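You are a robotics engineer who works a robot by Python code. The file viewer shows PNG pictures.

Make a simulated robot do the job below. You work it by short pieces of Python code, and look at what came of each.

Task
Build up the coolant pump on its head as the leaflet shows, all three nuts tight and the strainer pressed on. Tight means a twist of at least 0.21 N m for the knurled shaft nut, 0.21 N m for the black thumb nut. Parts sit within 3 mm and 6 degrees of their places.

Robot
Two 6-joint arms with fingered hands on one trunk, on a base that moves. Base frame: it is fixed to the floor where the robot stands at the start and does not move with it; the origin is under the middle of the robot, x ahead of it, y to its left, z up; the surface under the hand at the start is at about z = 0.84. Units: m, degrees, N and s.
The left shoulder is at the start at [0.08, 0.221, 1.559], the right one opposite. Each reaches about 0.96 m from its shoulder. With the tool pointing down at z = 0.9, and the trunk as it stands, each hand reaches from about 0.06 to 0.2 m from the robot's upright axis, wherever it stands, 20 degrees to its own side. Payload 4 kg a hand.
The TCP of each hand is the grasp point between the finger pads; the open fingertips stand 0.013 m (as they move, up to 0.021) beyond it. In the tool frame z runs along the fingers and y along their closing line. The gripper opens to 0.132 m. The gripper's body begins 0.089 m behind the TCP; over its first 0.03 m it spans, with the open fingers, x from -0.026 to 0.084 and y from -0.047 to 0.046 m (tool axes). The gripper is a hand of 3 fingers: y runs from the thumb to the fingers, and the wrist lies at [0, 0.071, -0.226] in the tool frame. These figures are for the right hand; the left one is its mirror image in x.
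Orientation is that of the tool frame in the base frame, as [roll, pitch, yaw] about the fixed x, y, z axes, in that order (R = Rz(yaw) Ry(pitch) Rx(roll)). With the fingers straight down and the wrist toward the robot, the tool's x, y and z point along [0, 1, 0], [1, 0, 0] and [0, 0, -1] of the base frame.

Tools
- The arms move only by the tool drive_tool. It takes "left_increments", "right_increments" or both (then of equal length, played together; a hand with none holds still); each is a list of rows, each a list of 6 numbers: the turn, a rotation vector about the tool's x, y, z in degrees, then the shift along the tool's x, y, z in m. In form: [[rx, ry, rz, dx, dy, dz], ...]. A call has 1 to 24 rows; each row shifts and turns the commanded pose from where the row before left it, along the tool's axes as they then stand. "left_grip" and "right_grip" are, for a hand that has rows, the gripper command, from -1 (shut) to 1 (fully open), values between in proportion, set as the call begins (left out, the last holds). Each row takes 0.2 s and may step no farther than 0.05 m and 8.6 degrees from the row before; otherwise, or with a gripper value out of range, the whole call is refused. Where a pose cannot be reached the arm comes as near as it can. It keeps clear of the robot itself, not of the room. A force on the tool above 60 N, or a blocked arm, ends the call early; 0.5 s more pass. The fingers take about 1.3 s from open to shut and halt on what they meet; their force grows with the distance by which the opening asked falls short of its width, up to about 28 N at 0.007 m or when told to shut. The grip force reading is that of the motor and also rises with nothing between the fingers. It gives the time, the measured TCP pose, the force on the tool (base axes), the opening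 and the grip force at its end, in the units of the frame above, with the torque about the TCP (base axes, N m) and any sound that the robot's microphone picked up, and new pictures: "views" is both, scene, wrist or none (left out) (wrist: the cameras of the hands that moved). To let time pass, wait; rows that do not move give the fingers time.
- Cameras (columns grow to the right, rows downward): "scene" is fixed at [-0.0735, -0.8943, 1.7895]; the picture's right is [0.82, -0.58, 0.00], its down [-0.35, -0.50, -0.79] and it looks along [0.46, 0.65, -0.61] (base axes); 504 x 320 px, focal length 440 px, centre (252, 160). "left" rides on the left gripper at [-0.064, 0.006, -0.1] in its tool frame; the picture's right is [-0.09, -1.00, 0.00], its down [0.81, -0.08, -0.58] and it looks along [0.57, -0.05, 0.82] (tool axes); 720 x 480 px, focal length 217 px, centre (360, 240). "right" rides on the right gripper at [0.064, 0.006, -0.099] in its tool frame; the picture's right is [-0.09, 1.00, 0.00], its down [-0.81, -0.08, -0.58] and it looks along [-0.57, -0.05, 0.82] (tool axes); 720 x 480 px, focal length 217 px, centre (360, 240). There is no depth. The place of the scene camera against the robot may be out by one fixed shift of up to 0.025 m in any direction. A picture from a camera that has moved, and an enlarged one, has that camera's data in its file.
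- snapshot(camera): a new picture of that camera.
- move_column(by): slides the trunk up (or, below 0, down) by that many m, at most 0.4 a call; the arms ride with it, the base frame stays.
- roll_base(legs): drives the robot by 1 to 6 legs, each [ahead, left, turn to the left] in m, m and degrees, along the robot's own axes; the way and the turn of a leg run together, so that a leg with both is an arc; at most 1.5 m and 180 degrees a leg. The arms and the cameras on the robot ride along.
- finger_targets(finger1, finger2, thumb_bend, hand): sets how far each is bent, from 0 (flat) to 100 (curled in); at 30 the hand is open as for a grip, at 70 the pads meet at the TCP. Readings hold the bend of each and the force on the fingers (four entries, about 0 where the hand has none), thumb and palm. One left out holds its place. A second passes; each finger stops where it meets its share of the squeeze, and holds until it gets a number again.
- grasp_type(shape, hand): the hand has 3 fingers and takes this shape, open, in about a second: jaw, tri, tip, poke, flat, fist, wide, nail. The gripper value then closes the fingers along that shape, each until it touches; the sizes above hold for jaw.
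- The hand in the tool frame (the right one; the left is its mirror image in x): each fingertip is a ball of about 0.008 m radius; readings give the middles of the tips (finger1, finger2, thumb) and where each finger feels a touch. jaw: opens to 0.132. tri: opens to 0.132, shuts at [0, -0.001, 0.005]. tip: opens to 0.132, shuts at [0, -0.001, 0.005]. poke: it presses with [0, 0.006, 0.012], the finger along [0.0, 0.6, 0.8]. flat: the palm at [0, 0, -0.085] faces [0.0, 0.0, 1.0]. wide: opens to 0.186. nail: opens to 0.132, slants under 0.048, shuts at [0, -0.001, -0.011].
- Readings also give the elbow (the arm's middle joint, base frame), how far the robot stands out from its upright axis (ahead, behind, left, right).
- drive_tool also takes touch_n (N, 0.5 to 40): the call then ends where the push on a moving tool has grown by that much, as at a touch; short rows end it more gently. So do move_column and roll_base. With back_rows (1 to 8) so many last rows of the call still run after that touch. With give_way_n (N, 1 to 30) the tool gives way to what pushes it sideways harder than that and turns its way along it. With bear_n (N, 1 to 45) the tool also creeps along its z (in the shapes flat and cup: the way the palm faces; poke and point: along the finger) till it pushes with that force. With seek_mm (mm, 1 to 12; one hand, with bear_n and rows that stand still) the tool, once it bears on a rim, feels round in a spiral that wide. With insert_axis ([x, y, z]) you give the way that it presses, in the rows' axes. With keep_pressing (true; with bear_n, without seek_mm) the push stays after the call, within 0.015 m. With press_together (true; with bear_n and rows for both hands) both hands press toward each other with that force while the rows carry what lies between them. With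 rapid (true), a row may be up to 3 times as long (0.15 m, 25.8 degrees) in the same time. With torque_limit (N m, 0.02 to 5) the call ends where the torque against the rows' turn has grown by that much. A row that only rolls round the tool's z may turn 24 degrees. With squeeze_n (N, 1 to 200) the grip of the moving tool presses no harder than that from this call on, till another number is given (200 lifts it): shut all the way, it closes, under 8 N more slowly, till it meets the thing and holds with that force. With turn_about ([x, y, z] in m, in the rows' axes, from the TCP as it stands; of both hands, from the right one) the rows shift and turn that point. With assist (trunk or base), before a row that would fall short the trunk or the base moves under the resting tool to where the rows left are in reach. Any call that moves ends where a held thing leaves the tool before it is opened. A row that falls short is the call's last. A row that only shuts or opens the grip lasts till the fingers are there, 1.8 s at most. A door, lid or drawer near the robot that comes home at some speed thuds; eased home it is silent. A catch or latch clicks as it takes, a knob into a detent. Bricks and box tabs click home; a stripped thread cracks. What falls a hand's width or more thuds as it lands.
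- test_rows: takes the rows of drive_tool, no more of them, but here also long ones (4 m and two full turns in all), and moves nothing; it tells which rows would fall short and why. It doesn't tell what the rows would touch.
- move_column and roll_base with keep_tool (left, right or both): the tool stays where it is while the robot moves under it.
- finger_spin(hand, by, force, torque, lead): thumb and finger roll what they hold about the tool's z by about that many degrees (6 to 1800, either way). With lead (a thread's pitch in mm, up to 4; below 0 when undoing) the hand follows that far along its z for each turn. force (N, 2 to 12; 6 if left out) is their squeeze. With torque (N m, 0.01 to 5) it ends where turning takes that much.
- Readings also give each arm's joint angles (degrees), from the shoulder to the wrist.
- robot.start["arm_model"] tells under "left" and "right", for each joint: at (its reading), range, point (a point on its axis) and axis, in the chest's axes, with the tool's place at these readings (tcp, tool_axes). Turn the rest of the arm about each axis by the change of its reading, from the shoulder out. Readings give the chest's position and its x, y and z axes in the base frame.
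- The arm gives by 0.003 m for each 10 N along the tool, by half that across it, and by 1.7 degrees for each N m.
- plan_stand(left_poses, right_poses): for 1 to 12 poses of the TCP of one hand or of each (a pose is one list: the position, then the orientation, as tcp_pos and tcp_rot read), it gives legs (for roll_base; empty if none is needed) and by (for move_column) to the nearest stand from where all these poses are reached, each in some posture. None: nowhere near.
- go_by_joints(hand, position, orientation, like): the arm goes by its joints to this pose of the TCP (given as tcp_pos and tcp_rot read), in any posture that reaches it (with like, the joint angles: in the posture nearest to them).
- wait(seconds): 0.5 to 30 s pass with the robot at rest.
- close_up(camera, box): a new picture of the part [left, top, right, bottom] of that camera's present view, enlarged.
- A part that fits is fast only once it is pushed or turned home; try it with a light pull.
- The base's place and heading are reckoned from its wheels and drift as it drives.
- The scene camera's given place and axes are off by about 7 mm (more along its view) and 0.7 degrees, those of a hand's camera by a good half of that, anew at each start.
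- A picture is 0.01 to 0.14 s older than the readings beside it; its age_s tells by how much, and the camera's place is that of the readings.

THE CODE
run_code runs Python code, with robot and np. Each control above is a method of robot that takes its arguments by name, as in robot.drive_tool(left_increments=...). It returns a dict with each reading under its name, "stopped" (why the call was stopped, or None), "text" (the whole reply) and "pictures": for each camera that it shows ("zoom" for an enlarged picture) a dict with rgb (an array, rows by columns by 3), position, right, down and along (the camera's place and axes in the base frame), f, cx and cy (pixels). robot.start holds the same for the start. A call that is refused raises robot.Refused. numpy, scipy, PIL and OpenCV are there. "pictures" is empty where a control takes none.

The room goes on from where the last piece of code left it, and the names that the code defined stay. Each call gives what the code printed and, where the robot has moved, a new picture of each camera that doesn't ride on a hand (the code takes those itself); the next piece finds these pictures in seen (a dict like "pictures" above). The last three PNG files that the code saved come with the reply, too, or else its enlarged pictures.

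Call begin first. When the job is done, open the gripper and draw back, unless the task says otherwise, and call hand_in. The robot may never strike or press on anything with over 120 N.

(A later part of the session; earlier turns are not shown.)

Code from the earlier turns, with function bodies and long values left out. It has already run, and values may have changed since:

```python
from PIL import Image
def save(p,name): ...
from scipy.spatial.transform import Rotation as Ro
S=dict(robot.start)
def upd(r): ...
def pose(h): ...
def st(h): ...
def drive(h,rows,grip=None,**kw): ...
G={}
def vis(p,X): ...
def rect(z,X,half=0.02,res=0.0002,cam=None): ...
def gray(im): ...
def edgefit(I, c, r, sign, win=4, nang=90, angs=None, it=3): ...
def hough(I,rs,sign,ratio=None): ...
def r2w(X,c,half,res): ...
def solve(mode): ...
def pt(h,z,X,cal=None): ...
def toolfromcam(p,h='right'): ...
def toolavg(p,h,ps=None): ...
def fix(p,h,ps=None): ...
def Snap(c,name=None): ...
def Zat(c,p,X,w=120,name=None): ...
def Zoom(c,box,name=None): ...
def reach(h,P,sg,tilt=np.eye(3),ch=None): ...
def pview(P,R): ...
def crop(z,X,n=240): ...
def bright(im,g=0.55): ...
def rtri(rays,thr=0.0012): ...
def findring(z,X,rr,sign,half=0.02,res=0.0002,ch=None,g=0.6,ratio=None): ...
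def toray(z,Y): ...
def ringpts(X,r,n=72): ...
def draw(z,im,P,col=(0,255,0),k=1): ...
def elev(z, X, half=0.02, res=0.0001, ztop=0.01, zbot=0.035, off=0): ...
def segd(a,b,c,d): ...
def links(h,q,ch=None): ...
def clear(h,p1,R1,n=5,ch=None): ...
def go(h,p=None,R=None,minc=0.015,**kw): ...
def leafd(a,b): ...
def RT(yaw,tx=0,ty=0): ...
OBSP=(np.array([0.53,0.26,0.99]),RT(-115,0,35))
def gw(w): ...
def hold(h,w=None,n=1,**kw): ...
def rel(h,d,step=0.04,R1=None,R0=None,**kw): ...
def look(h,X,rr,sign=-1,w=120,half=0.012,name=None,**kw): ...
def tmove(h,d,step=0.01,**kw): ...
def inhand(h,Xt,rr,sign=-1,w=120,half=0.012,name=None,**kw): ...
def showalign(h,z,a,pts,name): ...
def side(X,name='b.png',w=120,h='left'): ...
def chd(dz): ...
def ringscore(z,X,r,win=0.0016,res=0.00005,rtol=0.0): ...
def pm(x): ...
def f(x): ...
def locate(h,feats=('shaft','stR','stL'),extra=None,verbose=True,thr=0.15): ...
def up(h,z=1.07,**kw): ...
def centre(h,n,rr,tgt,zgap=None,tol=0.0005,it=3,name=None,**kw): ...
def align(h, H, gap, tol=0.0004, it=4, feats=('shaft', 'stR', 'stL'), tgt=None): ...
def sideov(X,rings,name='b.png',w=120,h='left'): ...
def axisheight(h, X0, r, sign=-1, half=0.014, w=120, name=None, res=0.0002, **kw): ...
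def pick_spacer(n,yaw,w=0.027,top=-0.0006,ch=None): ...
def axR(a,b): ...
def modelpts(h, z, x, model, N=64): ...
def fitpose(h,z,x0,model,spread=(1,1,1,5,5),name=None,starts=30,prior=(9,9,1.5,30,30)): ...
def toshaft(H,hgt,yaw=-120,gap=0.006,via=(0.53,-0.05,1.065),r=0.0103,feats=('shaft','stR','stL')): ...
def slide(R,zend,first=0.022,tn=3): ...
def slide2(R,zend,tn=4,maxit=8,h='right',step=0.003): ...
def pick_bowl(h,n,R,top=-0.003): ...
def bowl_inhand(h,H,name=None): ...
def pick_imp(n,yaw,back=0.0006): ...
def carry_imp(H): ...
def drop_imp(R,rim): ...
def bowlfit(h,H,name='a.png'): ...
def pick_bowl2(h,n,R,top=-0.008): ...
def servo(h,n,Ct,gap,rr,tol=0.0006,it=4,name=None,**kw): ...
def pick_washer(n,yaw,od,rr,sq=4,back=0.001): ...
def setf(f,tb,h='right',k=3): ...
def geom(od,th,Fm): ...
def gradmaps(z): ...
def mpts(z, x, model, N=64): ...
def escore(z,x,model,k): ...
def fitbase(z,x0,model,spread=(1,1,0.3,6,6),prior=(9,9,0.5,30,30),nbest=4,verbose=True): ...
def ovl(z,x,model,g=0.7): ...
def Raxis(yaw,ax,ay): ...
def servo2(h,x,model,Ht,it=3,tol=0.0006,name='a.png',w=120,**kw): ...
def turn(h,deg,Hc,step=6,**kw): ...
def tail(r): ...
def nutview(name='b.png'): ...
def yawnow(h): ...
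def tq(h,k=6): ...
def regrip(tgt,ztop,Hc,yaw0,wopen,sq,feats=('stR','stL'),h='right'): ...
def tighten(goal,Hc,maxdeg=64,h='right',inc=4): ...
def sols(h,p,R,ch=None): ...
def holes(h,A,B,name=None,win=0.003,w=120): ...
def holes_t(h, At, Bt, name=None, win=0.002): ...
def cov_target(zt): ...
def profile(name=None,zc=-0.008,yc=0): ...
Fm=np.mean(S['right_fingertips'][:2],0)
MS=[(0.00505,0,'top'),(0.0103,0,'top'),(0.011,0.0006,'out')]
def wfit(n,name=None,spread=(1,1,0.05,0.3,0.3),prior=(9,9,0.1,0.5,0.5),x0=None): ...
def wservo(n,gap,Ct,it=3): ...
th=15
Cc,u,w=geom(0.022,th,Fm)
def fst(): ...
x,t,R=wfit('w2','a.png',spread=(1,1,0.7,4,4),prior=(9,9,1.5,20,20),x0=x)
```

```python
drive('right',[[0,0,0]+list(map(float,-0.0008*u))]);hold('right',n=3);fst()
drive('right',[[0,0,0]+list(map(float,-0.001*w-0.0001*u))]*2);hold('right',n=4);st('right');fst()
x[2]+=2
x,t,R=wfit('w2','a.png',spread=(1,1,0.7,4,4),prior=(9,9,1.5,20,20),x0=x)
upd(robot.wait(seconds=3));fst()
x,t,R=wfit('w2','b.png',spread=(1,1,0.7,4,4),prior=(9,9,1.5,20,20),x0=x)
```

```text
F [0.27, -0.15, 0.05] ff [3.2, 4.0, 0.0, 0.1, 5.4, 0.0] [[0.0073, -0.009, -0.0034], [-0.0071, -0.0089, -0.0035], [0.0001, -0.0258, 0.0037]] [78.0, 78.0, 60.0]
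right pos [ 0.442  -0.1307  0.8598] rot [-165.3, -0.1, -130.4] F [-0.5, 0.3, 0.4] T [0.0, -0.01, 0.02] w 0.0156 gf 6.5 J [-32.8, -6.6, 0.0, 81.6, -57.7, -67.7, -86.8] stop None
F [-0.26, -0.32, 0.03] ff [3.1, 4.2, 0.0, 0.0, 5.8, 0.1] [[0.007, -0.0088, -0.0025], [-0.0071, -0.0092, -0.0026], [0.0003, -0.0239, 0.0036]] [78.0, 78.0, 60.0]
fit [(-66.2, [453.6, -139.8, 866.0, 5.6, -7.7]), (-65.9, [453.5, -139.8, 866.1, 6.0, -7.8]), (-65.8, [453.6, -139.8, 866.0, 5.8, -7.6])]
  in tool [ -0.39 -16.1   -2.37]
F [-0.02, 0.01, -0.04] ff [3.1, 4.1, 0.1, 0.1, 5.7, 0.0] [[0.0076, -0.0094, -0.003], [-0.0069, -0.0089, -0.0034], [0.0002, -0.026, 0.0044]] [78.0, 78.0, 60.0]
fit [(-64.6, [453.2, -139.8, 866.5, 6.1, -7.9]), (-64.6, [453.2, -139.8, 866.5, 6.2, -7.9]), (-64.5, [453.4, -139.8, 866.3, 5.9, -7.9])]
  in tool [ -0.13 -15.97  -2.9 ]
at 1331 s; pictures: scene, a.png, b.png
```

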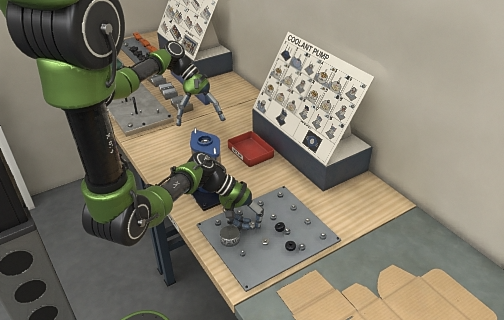

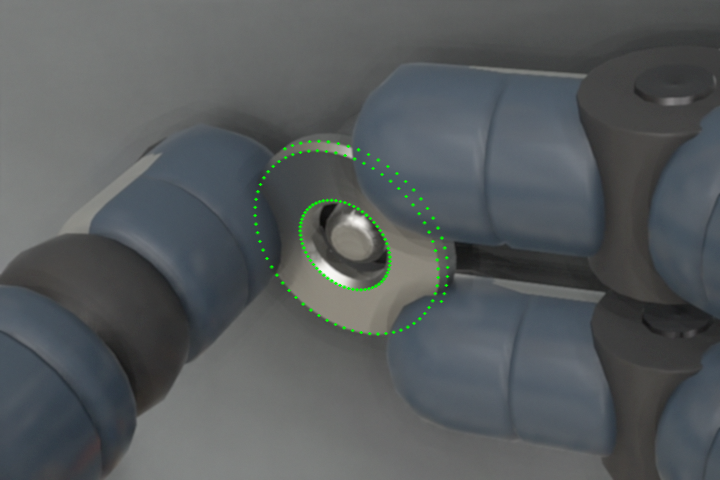

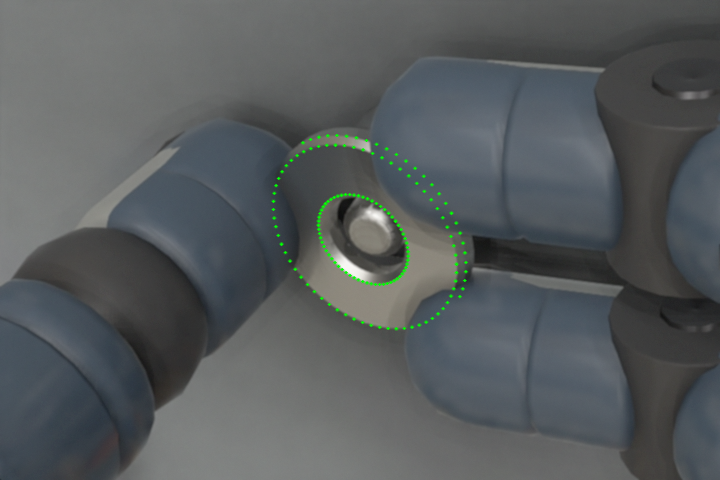

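```python
def wpose(x,name='a.png'):
    # washer centre and axis in the tool frame
    global Hw,Aw
    p=Snap('right');t,R=p['tool'];X=t+R@Hw;a=R@Aw
    x0=np.r_[X*1000,np.degrees(np.arcsin(a[0])),np.degrees(np.arcsin(a[1]))]
    z=Zat('right',p,X,120);x=fitbase(z,x0,MS,spread=(0.7,0.7,0.7,3,3),prior=(9,9,1.5,20,20),nbest=4);t,R=z['tool']
    Hw=R.T@(x[:3]/1000-t);Aw=R.T@(Ro.from_rotvec(np.radians([-x[4],x[3],0])).as_matrix()[:,2])
    print('  Hw',(Hw*1000).round(2),'tilt about x %.1f y %.1f'%(np.degrees(np.arctan2(-Aw[1],-Aw[2])),np.degrees(np.arcsin(Aw[0]))))
    if name: Image.fromarray(ovl(z,x,MS,0.8)).save(name)
    return x
Hw=R.T@(x[:3]/1000-t);Aw=R.T@(Ro.from_rotvec(np.radians([-x[4],x[3],0])).as_matrix()[:,2])
rel('right',[0,0,0.03],step=0.005);x=wpose(x);fst()
for n,yaw in(('stR',-90),('stR',-80),('stR',-100),('stL',-120),('stL',-105),('stL',-90)):
    R=RT(yaw,21);print(n,yaw,sols('right',G[n]-R@Hw,R))
```

```text
fit [(-59.8, [454.3, -139.3, 895.7, 6.1, -7.7]), (-59.8, [454.3, -139.3, 895.7, 6.1, -7.8]), (-59.8, [454.3, -139.3, 895.7, 6.1, -7.7])]
  Hw [ -0.19 -16.02  -2.72] tilt about x 24.3 y 1.9
F [-0.02, 0.01, -0.04] ff [3.1, 4.2, 0.0, 0.0, 5.8, 0.0] [[0.0076, -0.01, -0.0022], [-0.0067, -0.0084, -0.0023], [-0.0004, -0.0252, 0.0048]] [78.0, 78.0, 60.0]
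stR -90 [[-51, -7, 0, 108, -49, -63, -122], [-51, -7, 0, 108, 131, 63, 58]]
stR -80 [[-47, -10, 0, 111, -41, -54, -133], [-47, -10, 0, 111, 139, 54, 47]]
stR -100 [[-53, -4, 0, 105, -55, -73, -114], [-53, -4, 0, 105, 125, 73, 66]]
stL -120 [[-63, 23, 0, 71, -61, -94, -92], [-63, 23, 0, 71, 119, 94, 88]]
stL -105 [[-62, 16, 0, 81, -59, -82, -102], [-62, 16, 0, 81, 121, 82, 78]]
stL -90 [[-60, 10, 0, 89, -54, -69, -113], [-60, 10, 0, 89, 126, 69, 67]]
at 1333 s; pictures: scene, a.png
```

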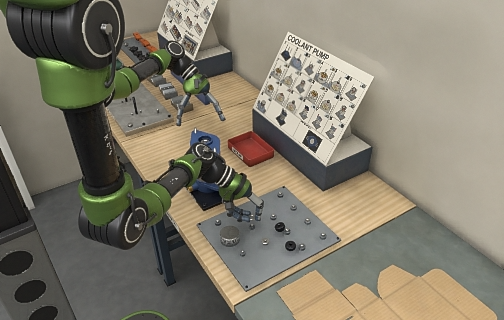

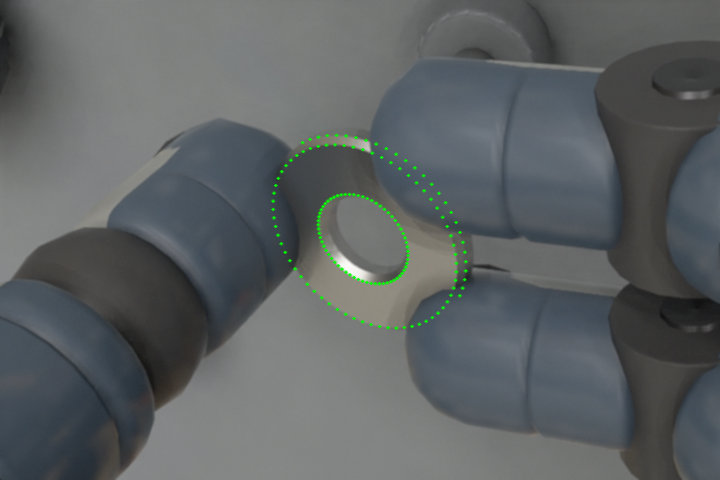

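```python
go('left',[0.54,0.29,1.0],OBSP[1])
R1=RT(-112,21)
go('right',np.array([0.455,-0.12,1.075])-R1@Hw,R1,step=0.02,ang=4)
go('right',G['stL']+[0,0,0.03]-R1@Hw,R1,step=0.025);st('right');hold('right',n=3);fst()
x=wpose(x,'a.png');t,R,ims=locate('right');p=Snap('right');save(p,'b.png');z=side(G['stL']+[0,0,0.01],'c.png',160)
```

```text
right pos [0.4425 0.1707 1.0586] rot [-159.0, 0.1, -111.7] F [0.5, 0.3, 0.3] T [-0.03, -0.01, 0.03] w 0.0155 gf 6.6 J [-63.2, 18.5, 0.0, 82.2, -60.7, -90.8, -101.6] stop None
F [0.05, 0.11, 0.05] ff [3.1, 4.2, 0.1, 0.2, 5.6, 0.0] [[0.0067, -0.0092, -0.0031], [-0.007, -0.0099, -0.0034], [-0.0001, -0.0251, 0.0033]] [78.0, 78.0, 60.0]
fit [(-63.0, [456.0, 166.8, 1066.8, 2.6, -3.9]), (-63.0, [456.0, 166.8, 1066.8, 2.6, -3.9]), (-63.0, [456.0, 166.8, 1066.8, 2.6, -3.9])]
  Hw [ -0.21 -16.12  -2.54] tilt about x 24.7 y 2.4
locate [('shaft', np.float64(0.24))] corr [ 0.98 -0.38  0.41] cost 1.7
at 1340 s; pictures: scene, a.png, b.png, c.png
```

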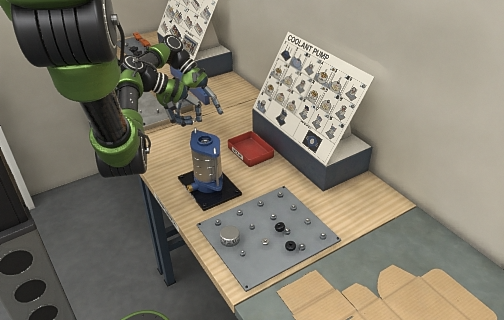

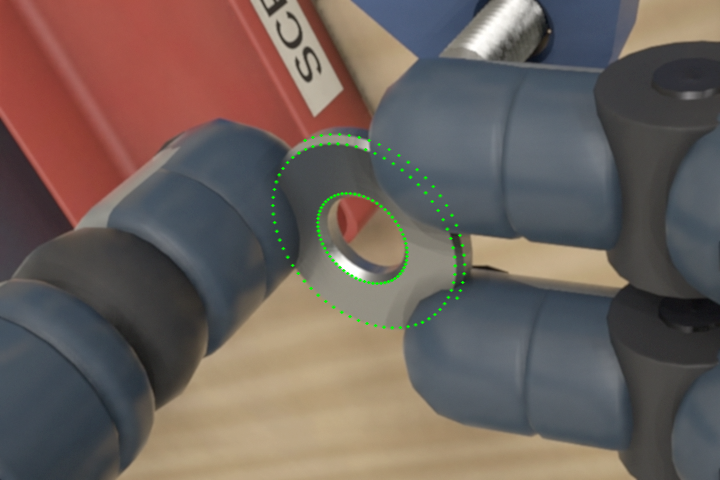

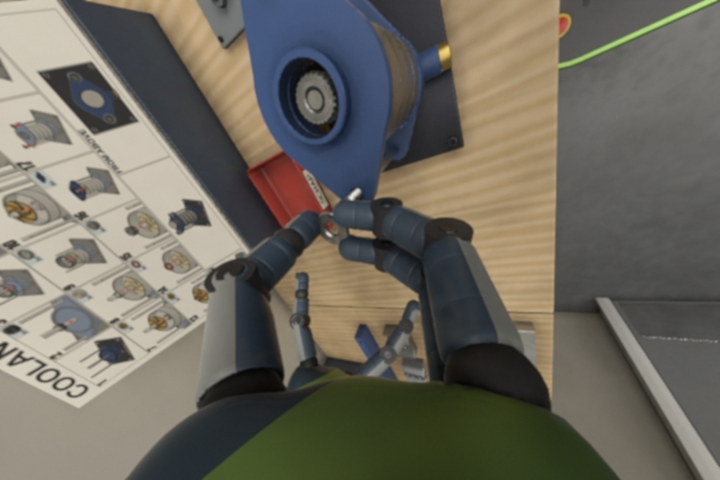

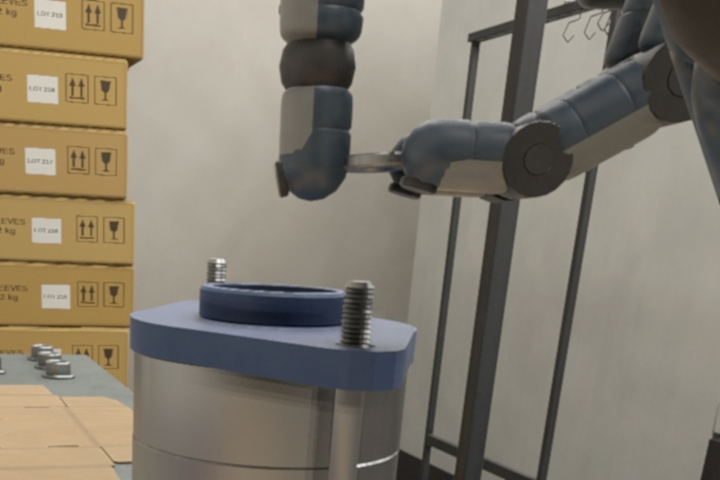

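```python
t,R=align('right',Hw,0.012,tgt=G['stL'],tol=0.0006,it=3)
t,R=align('right',Hw,0.0055,tgt=G['stL'],tol=0.0005,it=3)
def wcheck(n):
    p=Snap('right');z=Zat('right',p,G[n],120);t2,R2=z['tool'];tl,Rl,_=locate('right');dt=t2-tl
    im=bright(z['rgb'],0.7).copy();draw(z,im,ringpts(G[n]+dt,0.00293));Image.fromarray(im).save('a.png')
    z=side(G[n],None,120);im=elev(z,G[n],half=0.025,res=0.00007,ztop=0.016,zbot=0.02);k=im.shape[1];Image.fromarray(im).save('b.png')
wcheck('stL')
```

```text
locate [('shaft', np.float64(0.24))] corr [ 0.98 -0.38  0.41] cost 1.7
  part-target [-1.15  2.65 29.55] tilt [19.07 -7.41]
locate [('shaft', np.float64(0.24))] corr [ 0.75 -0.67  0.46] cost 1.8
  part-target [ 0.71 -0.74 11.86] tilt [19.05 -7.45]
locate [('shaft', np.float64(0.24))] corr [ 0.61 -0.62  0.41] cost 1.4
  part-target [ 0.41 -0.69 11.6 ] tilt [19.04 -7.45]
locate [('shaft', np.float64(0.24))] corr [ 0.63 -1.2   0.46] cost 2.5
  part-target [ 0.04  0.28 11.98] tilt [19.05 -7.48]
locate [('shaft', np.float64(0.24))] corr [ 0.21 -0.42  0.2 ] cost 0.4
  part-target [0.08 1.56 6.39] tilt [18.99 -7.47]
locate [('shaft', np.float64(0.24))] corr [ 0.79 -1.06  0.56] cost 2.6
  part-target [ 0.5  -0.32  5.11] tilt [19.06 -7.42]
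locate [('shaft', np.float64(0.24))] corr [ 0.74 -1.    0.54] cost 2.4
at 1344 s; pictures: scene, a.png, b.png
```

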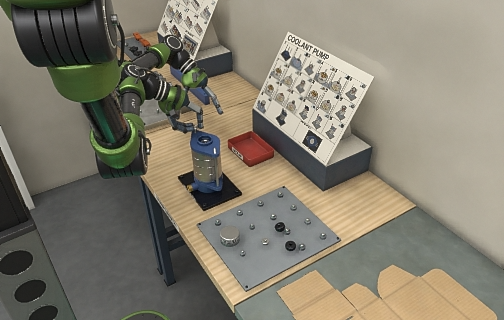

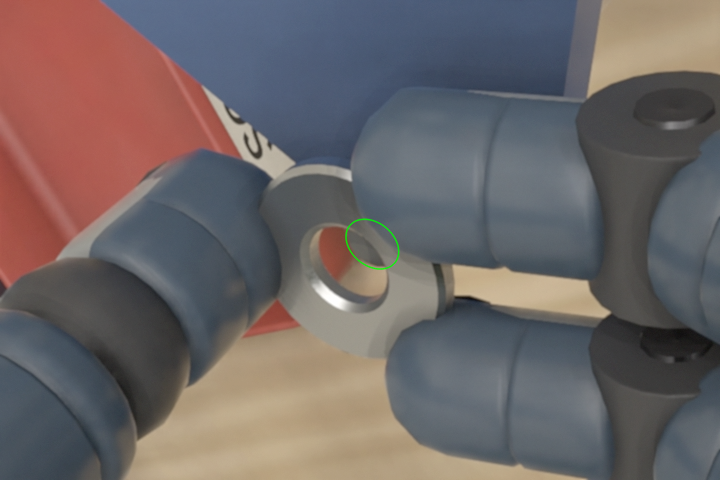

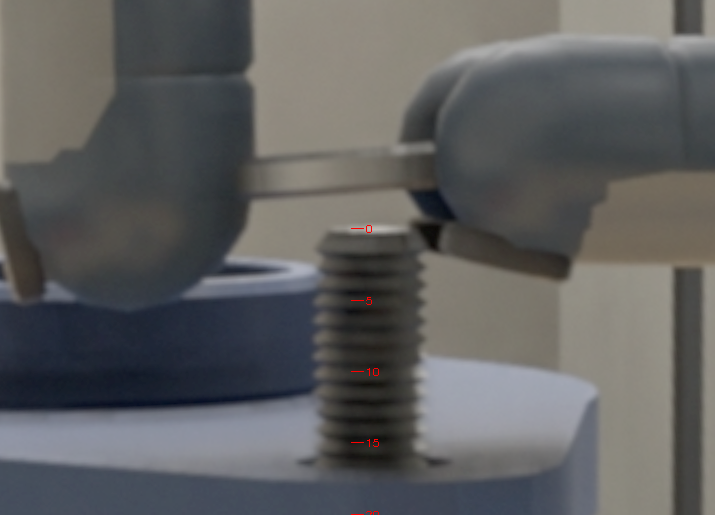

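```python
r=rel('right',[-0.0004,0.0003,-0.005],step=0.001,R0=R,touch_n=1.5);hold('right',n=3);st('right');fst()
wcheck('stL')
```

```text
right pos [0.4435 0.1685 1.031 ] rot [-159.0, 0.1, -111.8] F [-0.7, 0.2, 0.1] T [0.0, 0.0, 0.02] w 0.0155 gf 6.4 J [-63.1, 17.9, 0.0, 78.4, -60.6, -88.4, -97.8] stop None
F [0.45, 0.15, 0.48] ff [2.8, 4.3, 0.1, 0.0, 5.8, 0.0] [[0.0077, -0.0102, -0.0042], [-0.0075, -0.0106, -0.0033], [0.0002, -0.0245, 0.0042]] [78.0, 78.0, 60.0]
locate [('shaft', np.float64(0.24)), ('stL', np.float64(0.22))] corr [ 0.23 -0.73  0.42] cost 1.1
at 1346 s; pictures: scene, a.png, b.png
```

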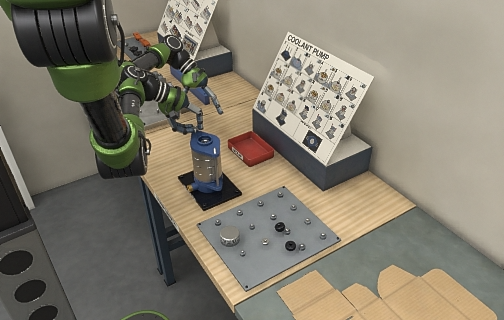

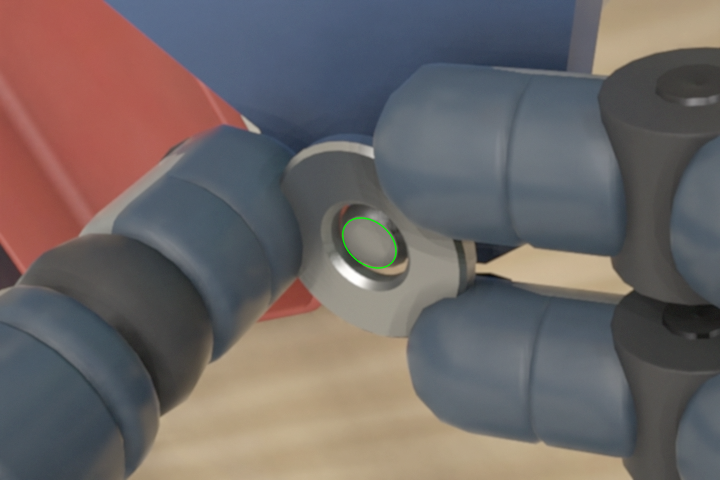

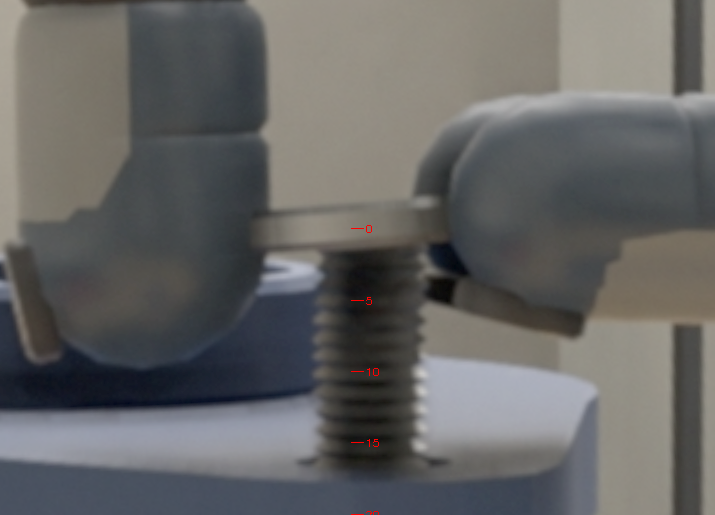

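```python
r=rel('right',[0.0003,0,-0.0052],step=0.001,R0=R,touch_n=1.8);hold('right',n=3);st('right');fst()
z=side(G['stL'],None,120);im=elev(z,G['stL'],half=0.025,res=0.00007,ztop=0.016,zbot=0.02);Image.fromarray(im).save('c.png')
p=Snap('right');z=Zat('right',p,G['stL'],120);Image.fromarray(bright(z['rgb'],0.7)).save('a.png')
```

```text
right pos [0.4444 0.1684 1.025 ] rot [-159.1, 0.1, -111.8] F [1.1, 1.6, 0.5] T [0.0, 0.02, 0.02] w 0.0156 gf 6.5 J [-63.0, 17.9, 0.0, 77.7, -60.6, -88.0, -97.1] stop None
F [1.3, 1.25, 0.33] ff [2.4, 5.0, 0.0, 0.0, 5.8, 0.1] [[0.0068, -0.0097, -0.0042], [-0.0073, -0.0102, -0.0039], [0.0002, -0.0264, 0.0044]] [78.0, 78.0, 59.0]
at 1349 s; pictures: scene, c.png, a.png
```

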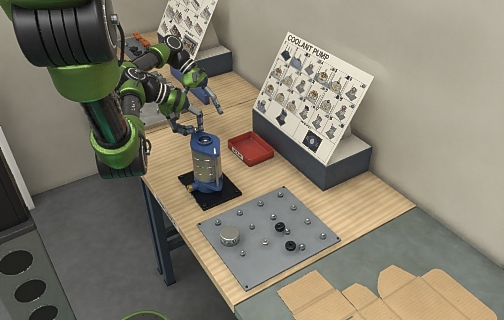

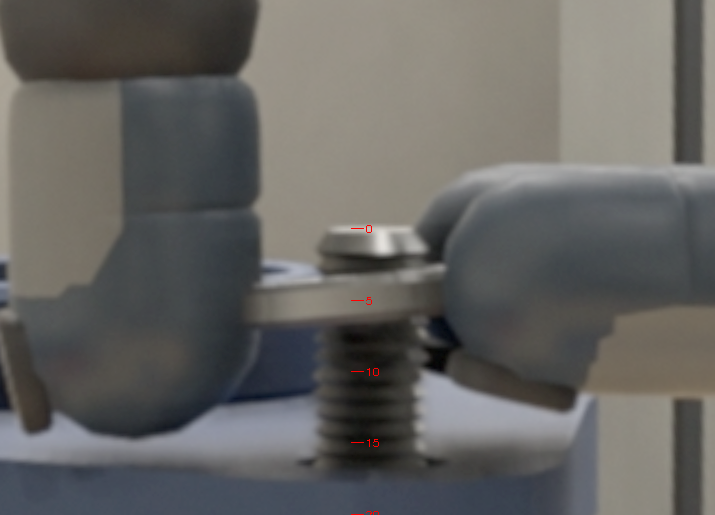

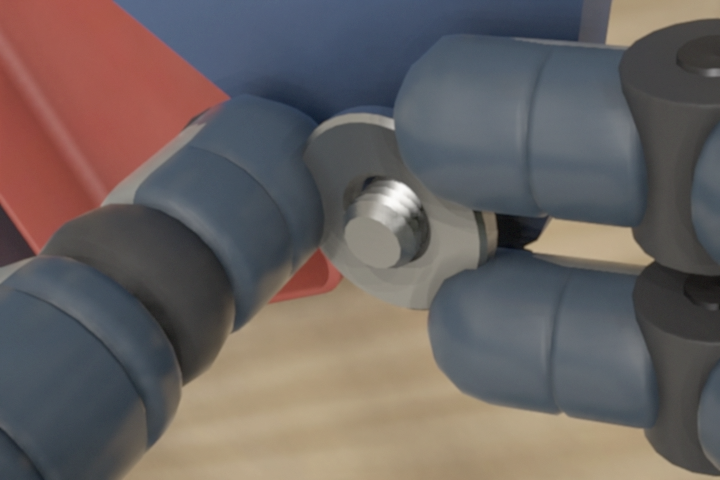

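```python
def wrelease(n):
    upd(robot.finger_targets(thumb_bend=47,hand='right'));fst()
    t,R=pose('right');uh=R[:,1].copy();uh[2]=0;uh/=np.linalg.norm(uh)
    rel('right',0.007*uh,step=0.002,R0=R,touch_n=3);hold('right',n=2);fst()
    z=side(G[n],None,120);im=elev(z,G[n],half=0.025,res=0.00007,ztop=0.016,zbot=0.02);Image.fromarray(im).save('c.png')
    p=Snap('right');z=Zat('right',p,G[n],120);Image.fromarray(bright(z['rgb'],0.7)).save('a.png')
wrelease('stL')
```

```text
F [-0.45, 1.33, 0.34] ff [0.2, 1.6, 0.1, 0.0, 0.1, 0.0] [None, [-0.0076, -0.0113, -0.0022], None] [78.0, 78.0, 41.0]
F [0.19, 0.13, -0.42] ff [0.0, 0.0, 0.0, 0.0, 0.0, 0.0] [None, [-0.0076, -0.0113, -0.0022], None] [78.0, 78.0, 47.0]
at 1352 s; pictures: scene, c.png, a.png
```

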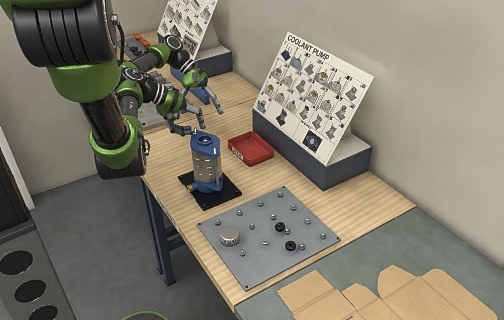

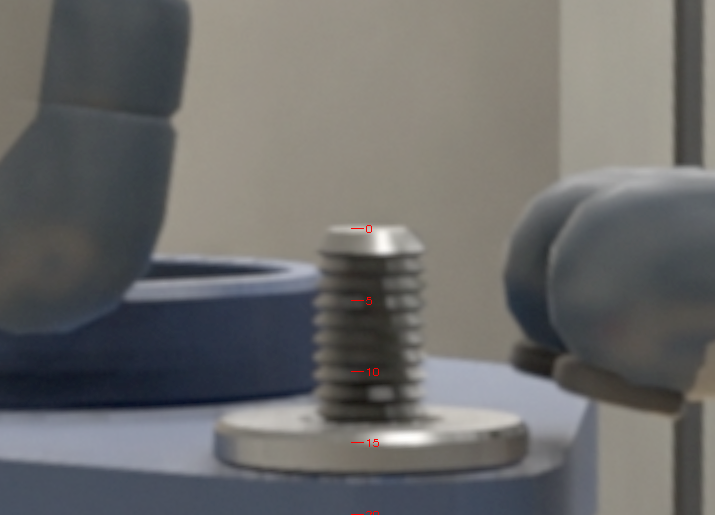

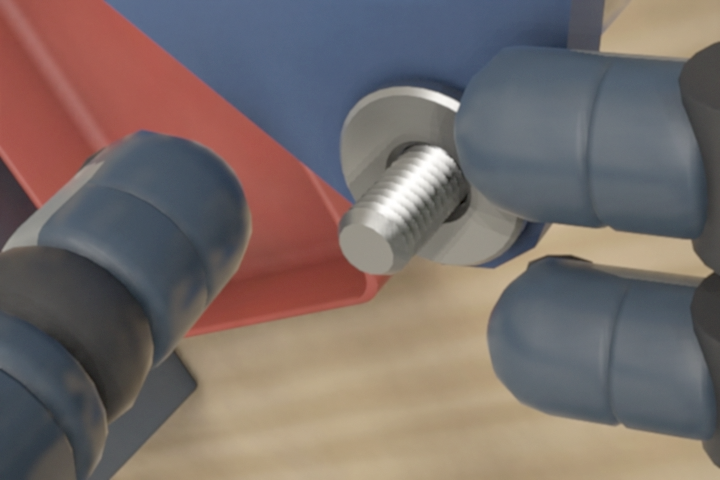

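```python
up('right',1.075)
setf(78,45);Fm=np.mean(S['right_fingertips'][:2],0);Fm[0]=0
th=19;Cc,u,w=geom(0.022,th,Fm);Ct=Cc-0.003*u
Rw=RT(-103,th);G['w1'][:2]=[0.4493,-0.2095];print(sols('right',G['w1']-Rw@Cc,Rw))
go('right',np.array([0.455,-0.12,1.08])-Rw@Cc,Rw,step=0.03)
go('right',G['w1']+[0,0,0.08]-Rw@Ct,Rw);go('right',G['w1']+[0,0,0.035]-Rw@Ct,Rw,step=0.015);st('right')
p=Snap('right');save(p,'b.png')
x,t,R=wfit('w1','a.png',spread=(1.3,1.3,0.05,0.3,0.3));z=side(G['w1'],'c.png',120)
```

```text
[78.0, 78.0, 45.0] [[0.0119, -0.0059, -0.0046], [-0.0119, -0.0064, -0.0056], [0.0008, -0.0501, 0.0044]]
[[-12, -19, 0, 89, -58, -25, -111], [-12, -19, 0, 89, 122, 25, 69]]
right pos [ 0.4289 -0.2051  0.8897] rot [-161.1, 0.0, -102.8] F [0.4, 0.7, 0.5] T [-0.02, 0.01, 0.01] w 0.0318 gf 0.1 J [-12.5, -22.3, 0.0, 98.2, -49.6, -28.8, -120.5] stop None
fit [(-56.8, [448.4, -209.9, 861.0, 0.1, 0.0]), (-56.8, [448.4, -209.9, 861.0, 0.1, 0.0]), (-56.8, [448.4, -209.9, 861.0, 0.1, 0.0])]
  in tool [  0.9  -10.22  33.24]
at 1362 s; pictures: scene, b.png, a.png, c.png
```

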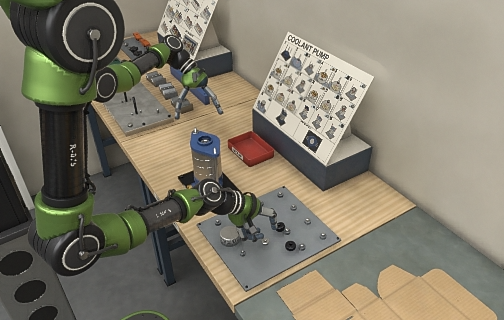

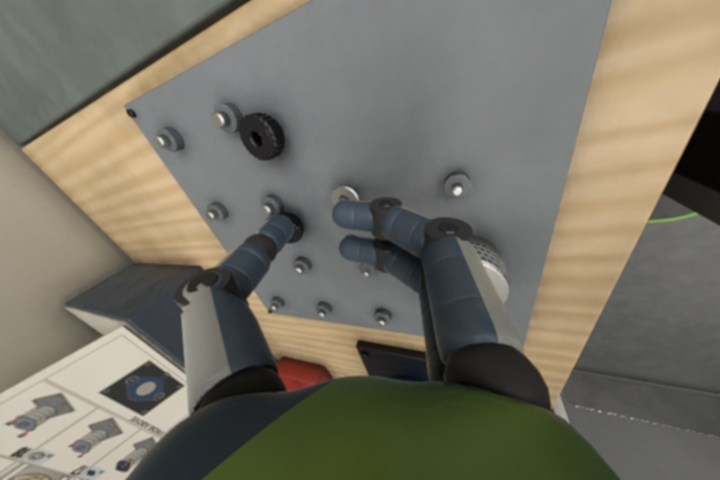

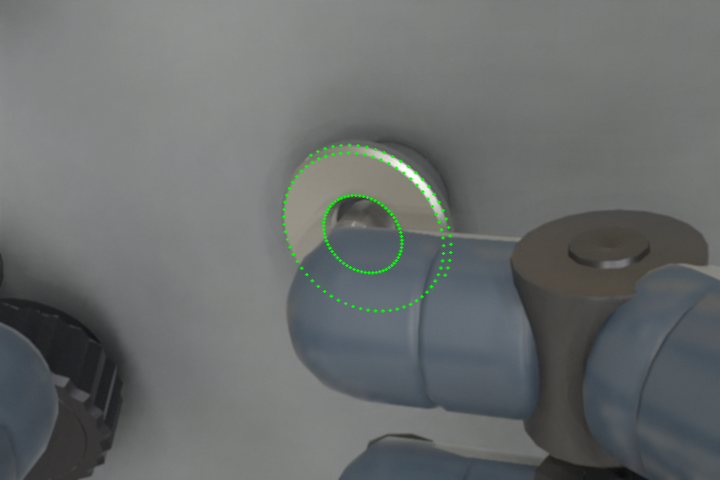

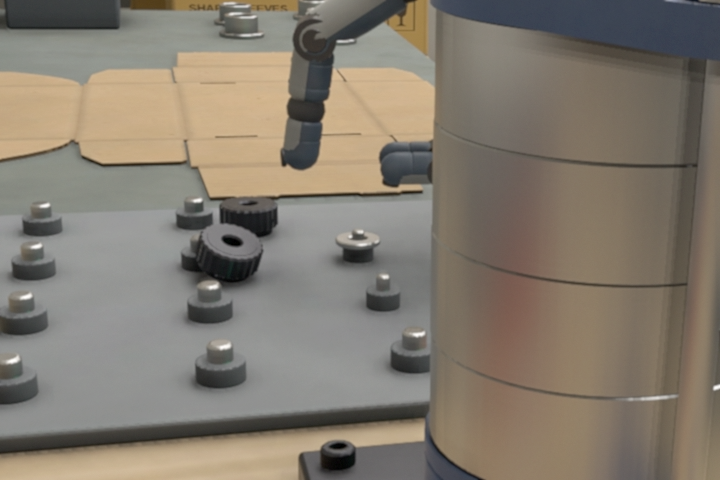

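```python
G['w1'][:2]=x[:2]/1000
wservo('w1',0.014,Ct,it=2)
x,t,R=wfit('w1');d=x[:3]/1000-[0,0,0.0022]-(t+R@Ct);print(d*1000)
r=rel('right',np.r_[d[:2],0],R0=R);r=rel('right',[0,0,d[2]],step=0.002,touch_n=2.5,R0=R);hold('right',n=3);st('right');fst()
x,t,R=wfit('w1','a.png');e=R.T@(x[:3]/1000-t);print('gap',(Cc-e)@u*1000,'height',-(e-Cc)@w*1000);z=side(G['w1'],'b.png',120)
t,R=pose('right');print([ (t+R@np.array(f)).round(4) for f in S['right_fingertips']])
```

```text
fit [(-57.2, [448.4, -209.9, 861.0, 0.2, 0.0]), (-57.2, [448.4, -209.9, 861.0, 0.1, 0.0]), (-57.2, [448.4, -209.9, 861.0, 0.1, 0.0])]
  in tool [  0.9  -10.23  33.24]
  d [ -1.64  -0.59 -20.91]
fit [(-46.5, [448.2, -210.5, 861.0, -0.0, 0.1]), (-46.5, [448.2, -210.5, 861.0, -0.0, 0.1]), (-46.5, [448.2, -210.5, 861.0, 0.0, 0.1])]
  in tool [  0.39 -17.69  14.33]
  d [-0.63 -0.28 -0.61]
fit [(-46.9, [448.3, -210.5, 861.0, 0.0, 0.0]), (-46.9, [448.3, -210.5, 861.0, 0.0, 0.0]), (-46.9, [448.3, -210.5, 861.0, 0.0, 0.0])]
  in tool [  0.38 -17.72  14.34]
[ -0.5896  -0.2814 -16.8112]
right pos [ 0.4276 -0.2071  0.8508] rot [-161.1, -0.2, -102.8] F [-1.2, -0.2, 0.6] T [-0.01, -0.03, 0.02] w 0.0318 gf 0.1 J [-12.2, -20.1, 0.0, 89.8, -59.4, -24.9, -109.7] stop None
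F [0.02, 0.09, -0.04] ff [0.0, 0.0, 0.0, 0.0, 0.0, 0.0] [None, [-0.0076, -0.0113, -0.0022], None] [78.0, 78.0, 45.0]
fit [(-90.6, [448.6, -210.2, 861.0, -0.1, -0.0]), (-90.6, [448.6, -210.2, 861.0, -0.1, -0.0]), (-90.6, [448.6, -210.2, 861.0, -0.1, -0.0])]
  in tool [ -1.12 -23.42  -1.44]
gap 2.7893805256470183 height 2.1627513070266047
[array([ 0.429 , -0.2196,  0.8571]), array([ 0.4344, -0.1964,  0.8581]), array([ 0.475 , -0.2187,  0.8629])]
at 1367 s; pictures: scene, a.png, b.png
```

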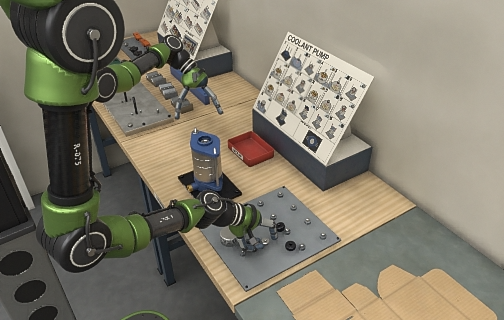

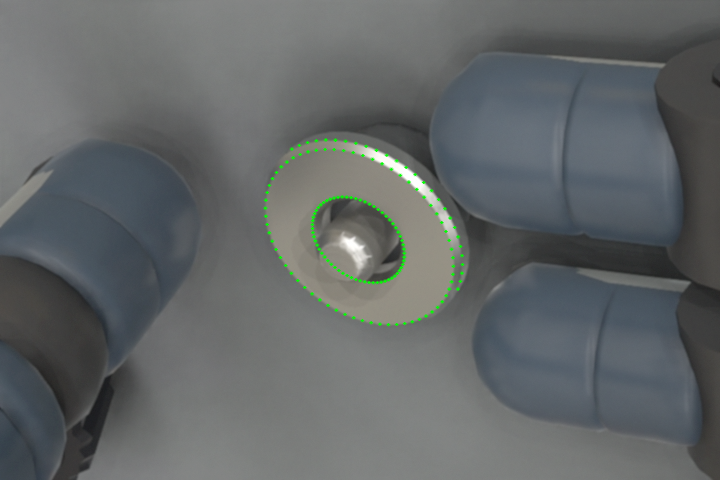

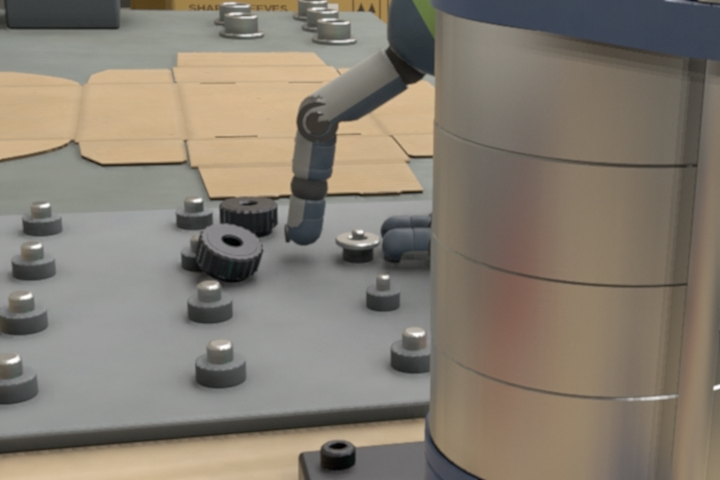

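```python
drive('right',[[0,0,0]+list(map(float,(-0.0046*u+np.array([-0.001,0,0]))/3))]*3);hold('right',n=3);st('right');fst()
x,t,R=wfit('w1');e=R.T@(x[:3]/1000-t);print('gap',(Cc-e)@u*1000,'height',-(e-Cc)@w*1000)
for tb in(56,62):
    upd(robot.finger_targets(thumb_bend=tb,hand='right'));hold('right',n=3);fst()
x,t,R=wfit('w1','a.png',spread=(1,1,0.7,4,4),prior=(9,9,1.5,20,20),x0=x);z=side(G['w1'],'b.png',120)
```

```text
right pos [ 0.4312 -0.2069  0.8532] rot [-161.1, -0.2, -102.8] F [-0.3, 0.5, -0.6] T [-0.01, -0.02, -0.02] w 0.0318 gf 0.1 J [-11.9, -19.7, 0.0, 89.7, -58.6, -24.9, -110.7] stop None
F [-0.09, -0.05, -0.15] ff [0.0, 0.1, 0.0, 0.1, 0.0, 0.0] [None, [-0.0076, -0.0113, -0.0022], None] [78.0, 78.0, 45.0]
fit [(-78.0, [448.5, -210.5, 861.0, 0.2, 0.1]), (-78.0, [448.5, -210.5, 861.0, 0.2, 0.1]), (-78.0, [448.5, -210.5, 861.0, 0.2, 0.1])]
  in tool [ -0.3  -19.42  -2.29]
gap -1.2678676426445068 height 1.666290827584844
F [3.42, -0.66, 1.25] ff [1.1, 0.8, 0.1, 0.1, 6.0, 0.1] [[0.0065, -0.0108, -0.0012], [-0.0055, -0.0076, -0.003], [-0.001, -0.0276, 0.0037]] [78.0, 78.0, 56.0]
F [2.95, 0.23, 1.72] ff [0.2, 1.7, 0.1, 0.0, 4.9, 0.0] [None, [-0.0062, -0.009, -0.0026], [-0.0007, -0.0269, 0.0042]] [78.0, 78.0, 57.0]
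fit [(-65.9, [448.0, -210.3, 860.6, -0.1, 0.1]), (-65.9, [448.1, -210.2, 860.5, -0.2, 0.1]), (-65.7, [447.9, -210.4, 860.9, 0.2, 0.3])]
  in tool [  0.09 -16.98  -1.49]
at 1372 s; pictures: scene, a.png, b.png
```

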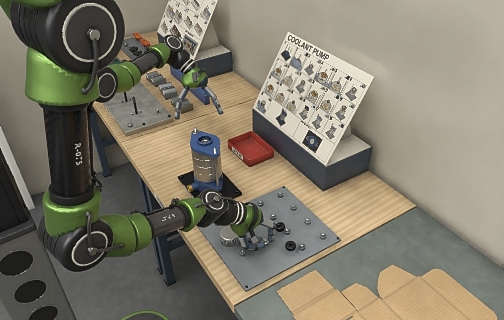

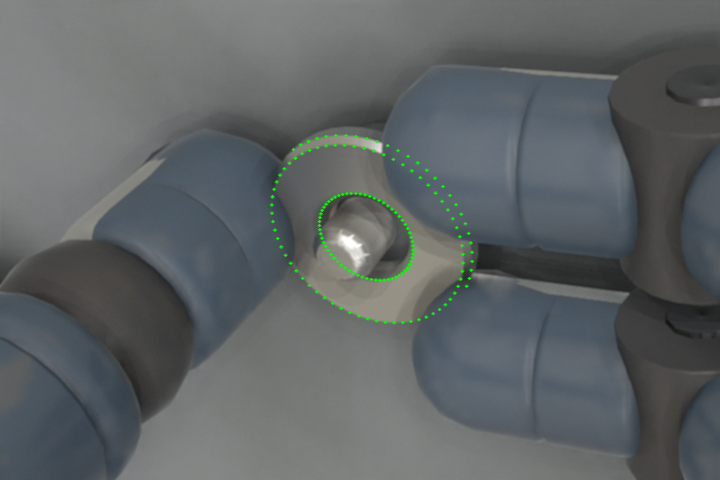

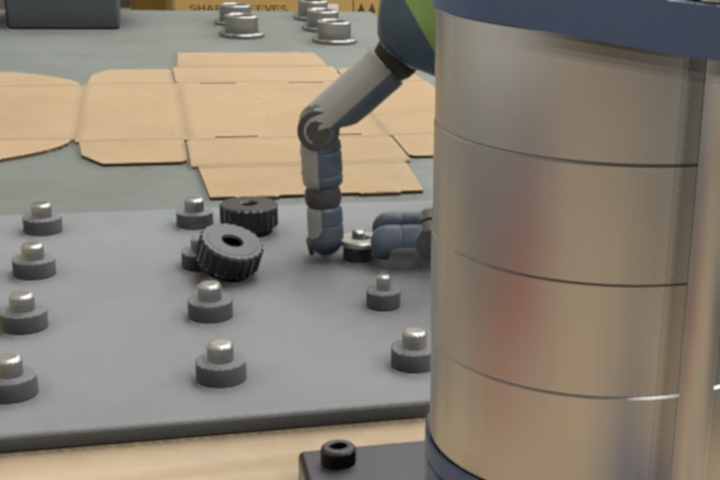

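```python
drive('right',[[0,0,0]+list(map(float,0.0008*w))]);
for i in range(4):
    hold('right',n=3);fst();F=np.array(S['right_mean force']);t,R=pose('right');fu=(R.T@F)@u
    if abs(fu)<0.6: break
    drive('right',[[0,0,0]+list(map(float,np.clip(fu*0.0005,-0.001,0.001)*u))])
x,t,R=wfit('w1','a.png',spread=(1,1,0.7,4,4),prior=(9,9,1.5,20,20),x0=x);z=side(G['w1'],'b.png',120)
```

```text
F [3.3, -0.05, 2.12] ff [0.5, 2.0, 0.0, 0.0, 4.6, 0.1] [[0.0072, -0.01, -0.0031], [-0.0059, -0.01, -0.0027], [-0.0005, -0.0268, 0.0025]] [78.0, 78.0, 58.0]
F [2.3, -0.41, 2.25] ff [0.5, 1.9, 0.0, 0.0, 4.7, 0.1] [[0.0073, -0.0095, -0.0029], [-0.0058, -0.0103, -0.0029], [-0.0022, -0.027, 0.0027]] [78.0, 78.0, 58.0]
F [0.74, -0.01, 2.89] ff [1.0, 2.8, 0.2, 0.0, 4.2, 0.0] [[0.0066, -0.0097, -0.0027], [-0.0075, -0.0103, -0.0024], [-0.0013, -0.027, 0.0034]] [78.0, 78.0, 58.0]
F [0.65, 0.53, 2.37] ff [1.1, 3.2, 0.1, 0.0, 3.9, 0.0] [[0.0068, -0.01, -0.0031], [-0.0067, -0.0097, -0.0026], [-0.001, -0.0271, 0.0028]] [78.0, 78.0, 58.0]
fit [(-64.9, [447.3, -210.3, 860.1, 0.2, -0.1]), (-64.9, [447.3, -210.3, 860.0, 0.0, -0.1]), (-64.7, [447.1, -210.5, 860.4, 0.3, 0.1])]
  in tool [  0.41 -16.56  -3.27]
at 1377 s; pictures: scene, a.png, b.png
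```

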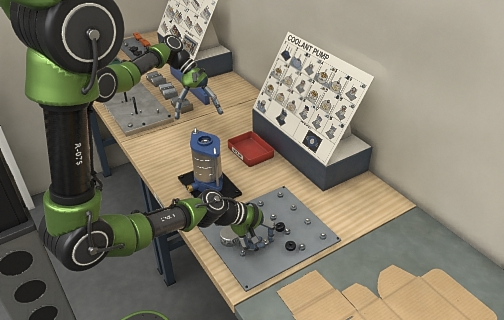

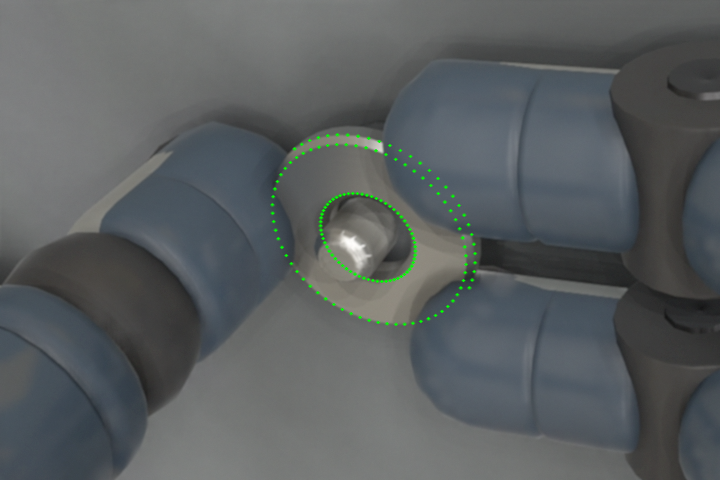

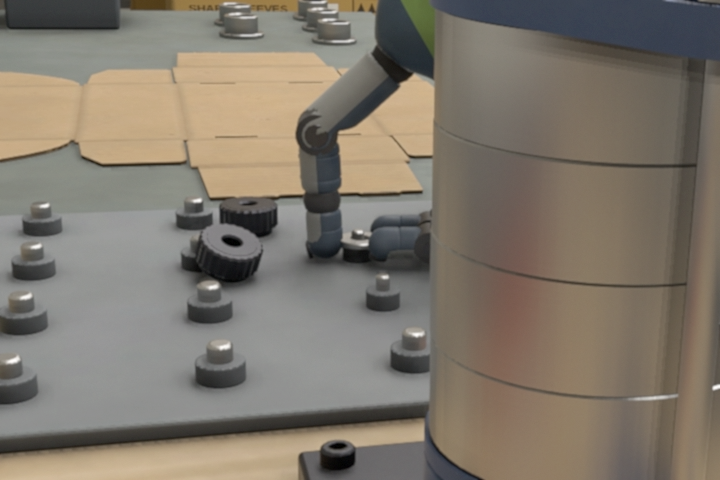

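```python
for i in range(3):
    F=np.array(S['right_mean force']);t,R=pose('right');F[2]=0;lat=np.clip(R.T@F*0.0005,-0.0007,0.0007)
    drive('right',[[0,0,0]+list(map(float,-0.001*w+lat/2))]*2);hold('right',n=4);fst()
    x[2]+=1.7
    x,t,R=wfit('w1','a.png',spread=(1,1,0.7,4,4),prior=(9,9,1.5,20,20),x0=x)
    if S['right_finger forces'][4]<2.5: break
upd(robot.wait(seconds=2));fst();x,t,R=wfit('w1','a.png',spread=(1,1,0.7,4,4),prior=(9,9,1.5,20,20),x0=x);z=side(G['w1'],'b.png',120)
```

```text
F [-0.08, 0.02, 1.87] ff [3.5, 2.0, 0.0, 0.0, 4.0, 0.0] [[0.0078, -0.0101, -0.0028], [-0.0071, -0.0086, -0.0016], [0.0002, -0.0262, 0.0042]] [78.0, 78.0, 59.0]
fit [(-56.8, [447.2, -209.5, 860.5, -0.6, 0.5]), (-56.8, [447.2, -209.5, 860.6, 0.2, 0.3]), (-56.8, [447.2, -209.5, 860.6, 0.2, 0.2])]
  in tool [  0.2  -15.72  -2.28]
F [0.18, -0.03, -0.15] ff [2.7, 1.7, 0.0, 0.1, 3.9, 0.0] [[0.0066, -0.0093, -0.0007], [-0.007, -0.0084, -0.0003], [-0.0004, -0.025, 0.0044]] [78.0, 78.0, 59.0]
fit [(-58.6, [448.0, -210.3, 860.6, -2.8, -1.6]), (-58.6, [448.0, -210.2, 860.6, -2.7, -1.6]), (-58.6, [448.0, -210.2, 860.5, -2.7, -1.6])]
  in tool [  0.1  -15.36  -1.19]
F [-0.07, -0.22, -0.08] ff [2.8, 1.7, 0.1, 0.1, 3.9, 0.0] [[0.0071, -0.0092, -0.0004], [-0.0069, -0.0083, -0.0008], [-0.0003, -0.0247, 0.0049]] [78.0, 78.0, 59.0]
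fit [(-66.2, [450.0, -208.7, 862.5, -2.8, -1.4]), (-66.2, [450.0, -208.7, 862.5, -2.7, -1.4]), (-66.2, [449.9, -208.8, 862.6, -2.7, -1.3])]
  in tool [  0.02 -15.38  -1.06]
F [0.08, -0.04, 0.06] ff [2.7, 1.6, 0.0, 0.0, 4.0, 0.0] [[0.0068, -0.0087, -0.0012], [-0.0069, -0.0082, -0.0011], [0.0002, -0.0246, 0.004]] [78.0, 78.0, 59.0]
fit [(-66.4, [450.0, -208.7, 862.4, -2.7, -1.5]), (-66.3, [449.9, -208.8, 862.5, -2.5, -1.4]), (-66.2, [450.2, -208.5, 862.1, -3.0, -1.7])]
  in tool [ -0.04 -15.39  -0.96]
at 1384 s; pictures: scene, a.png, b.png
```

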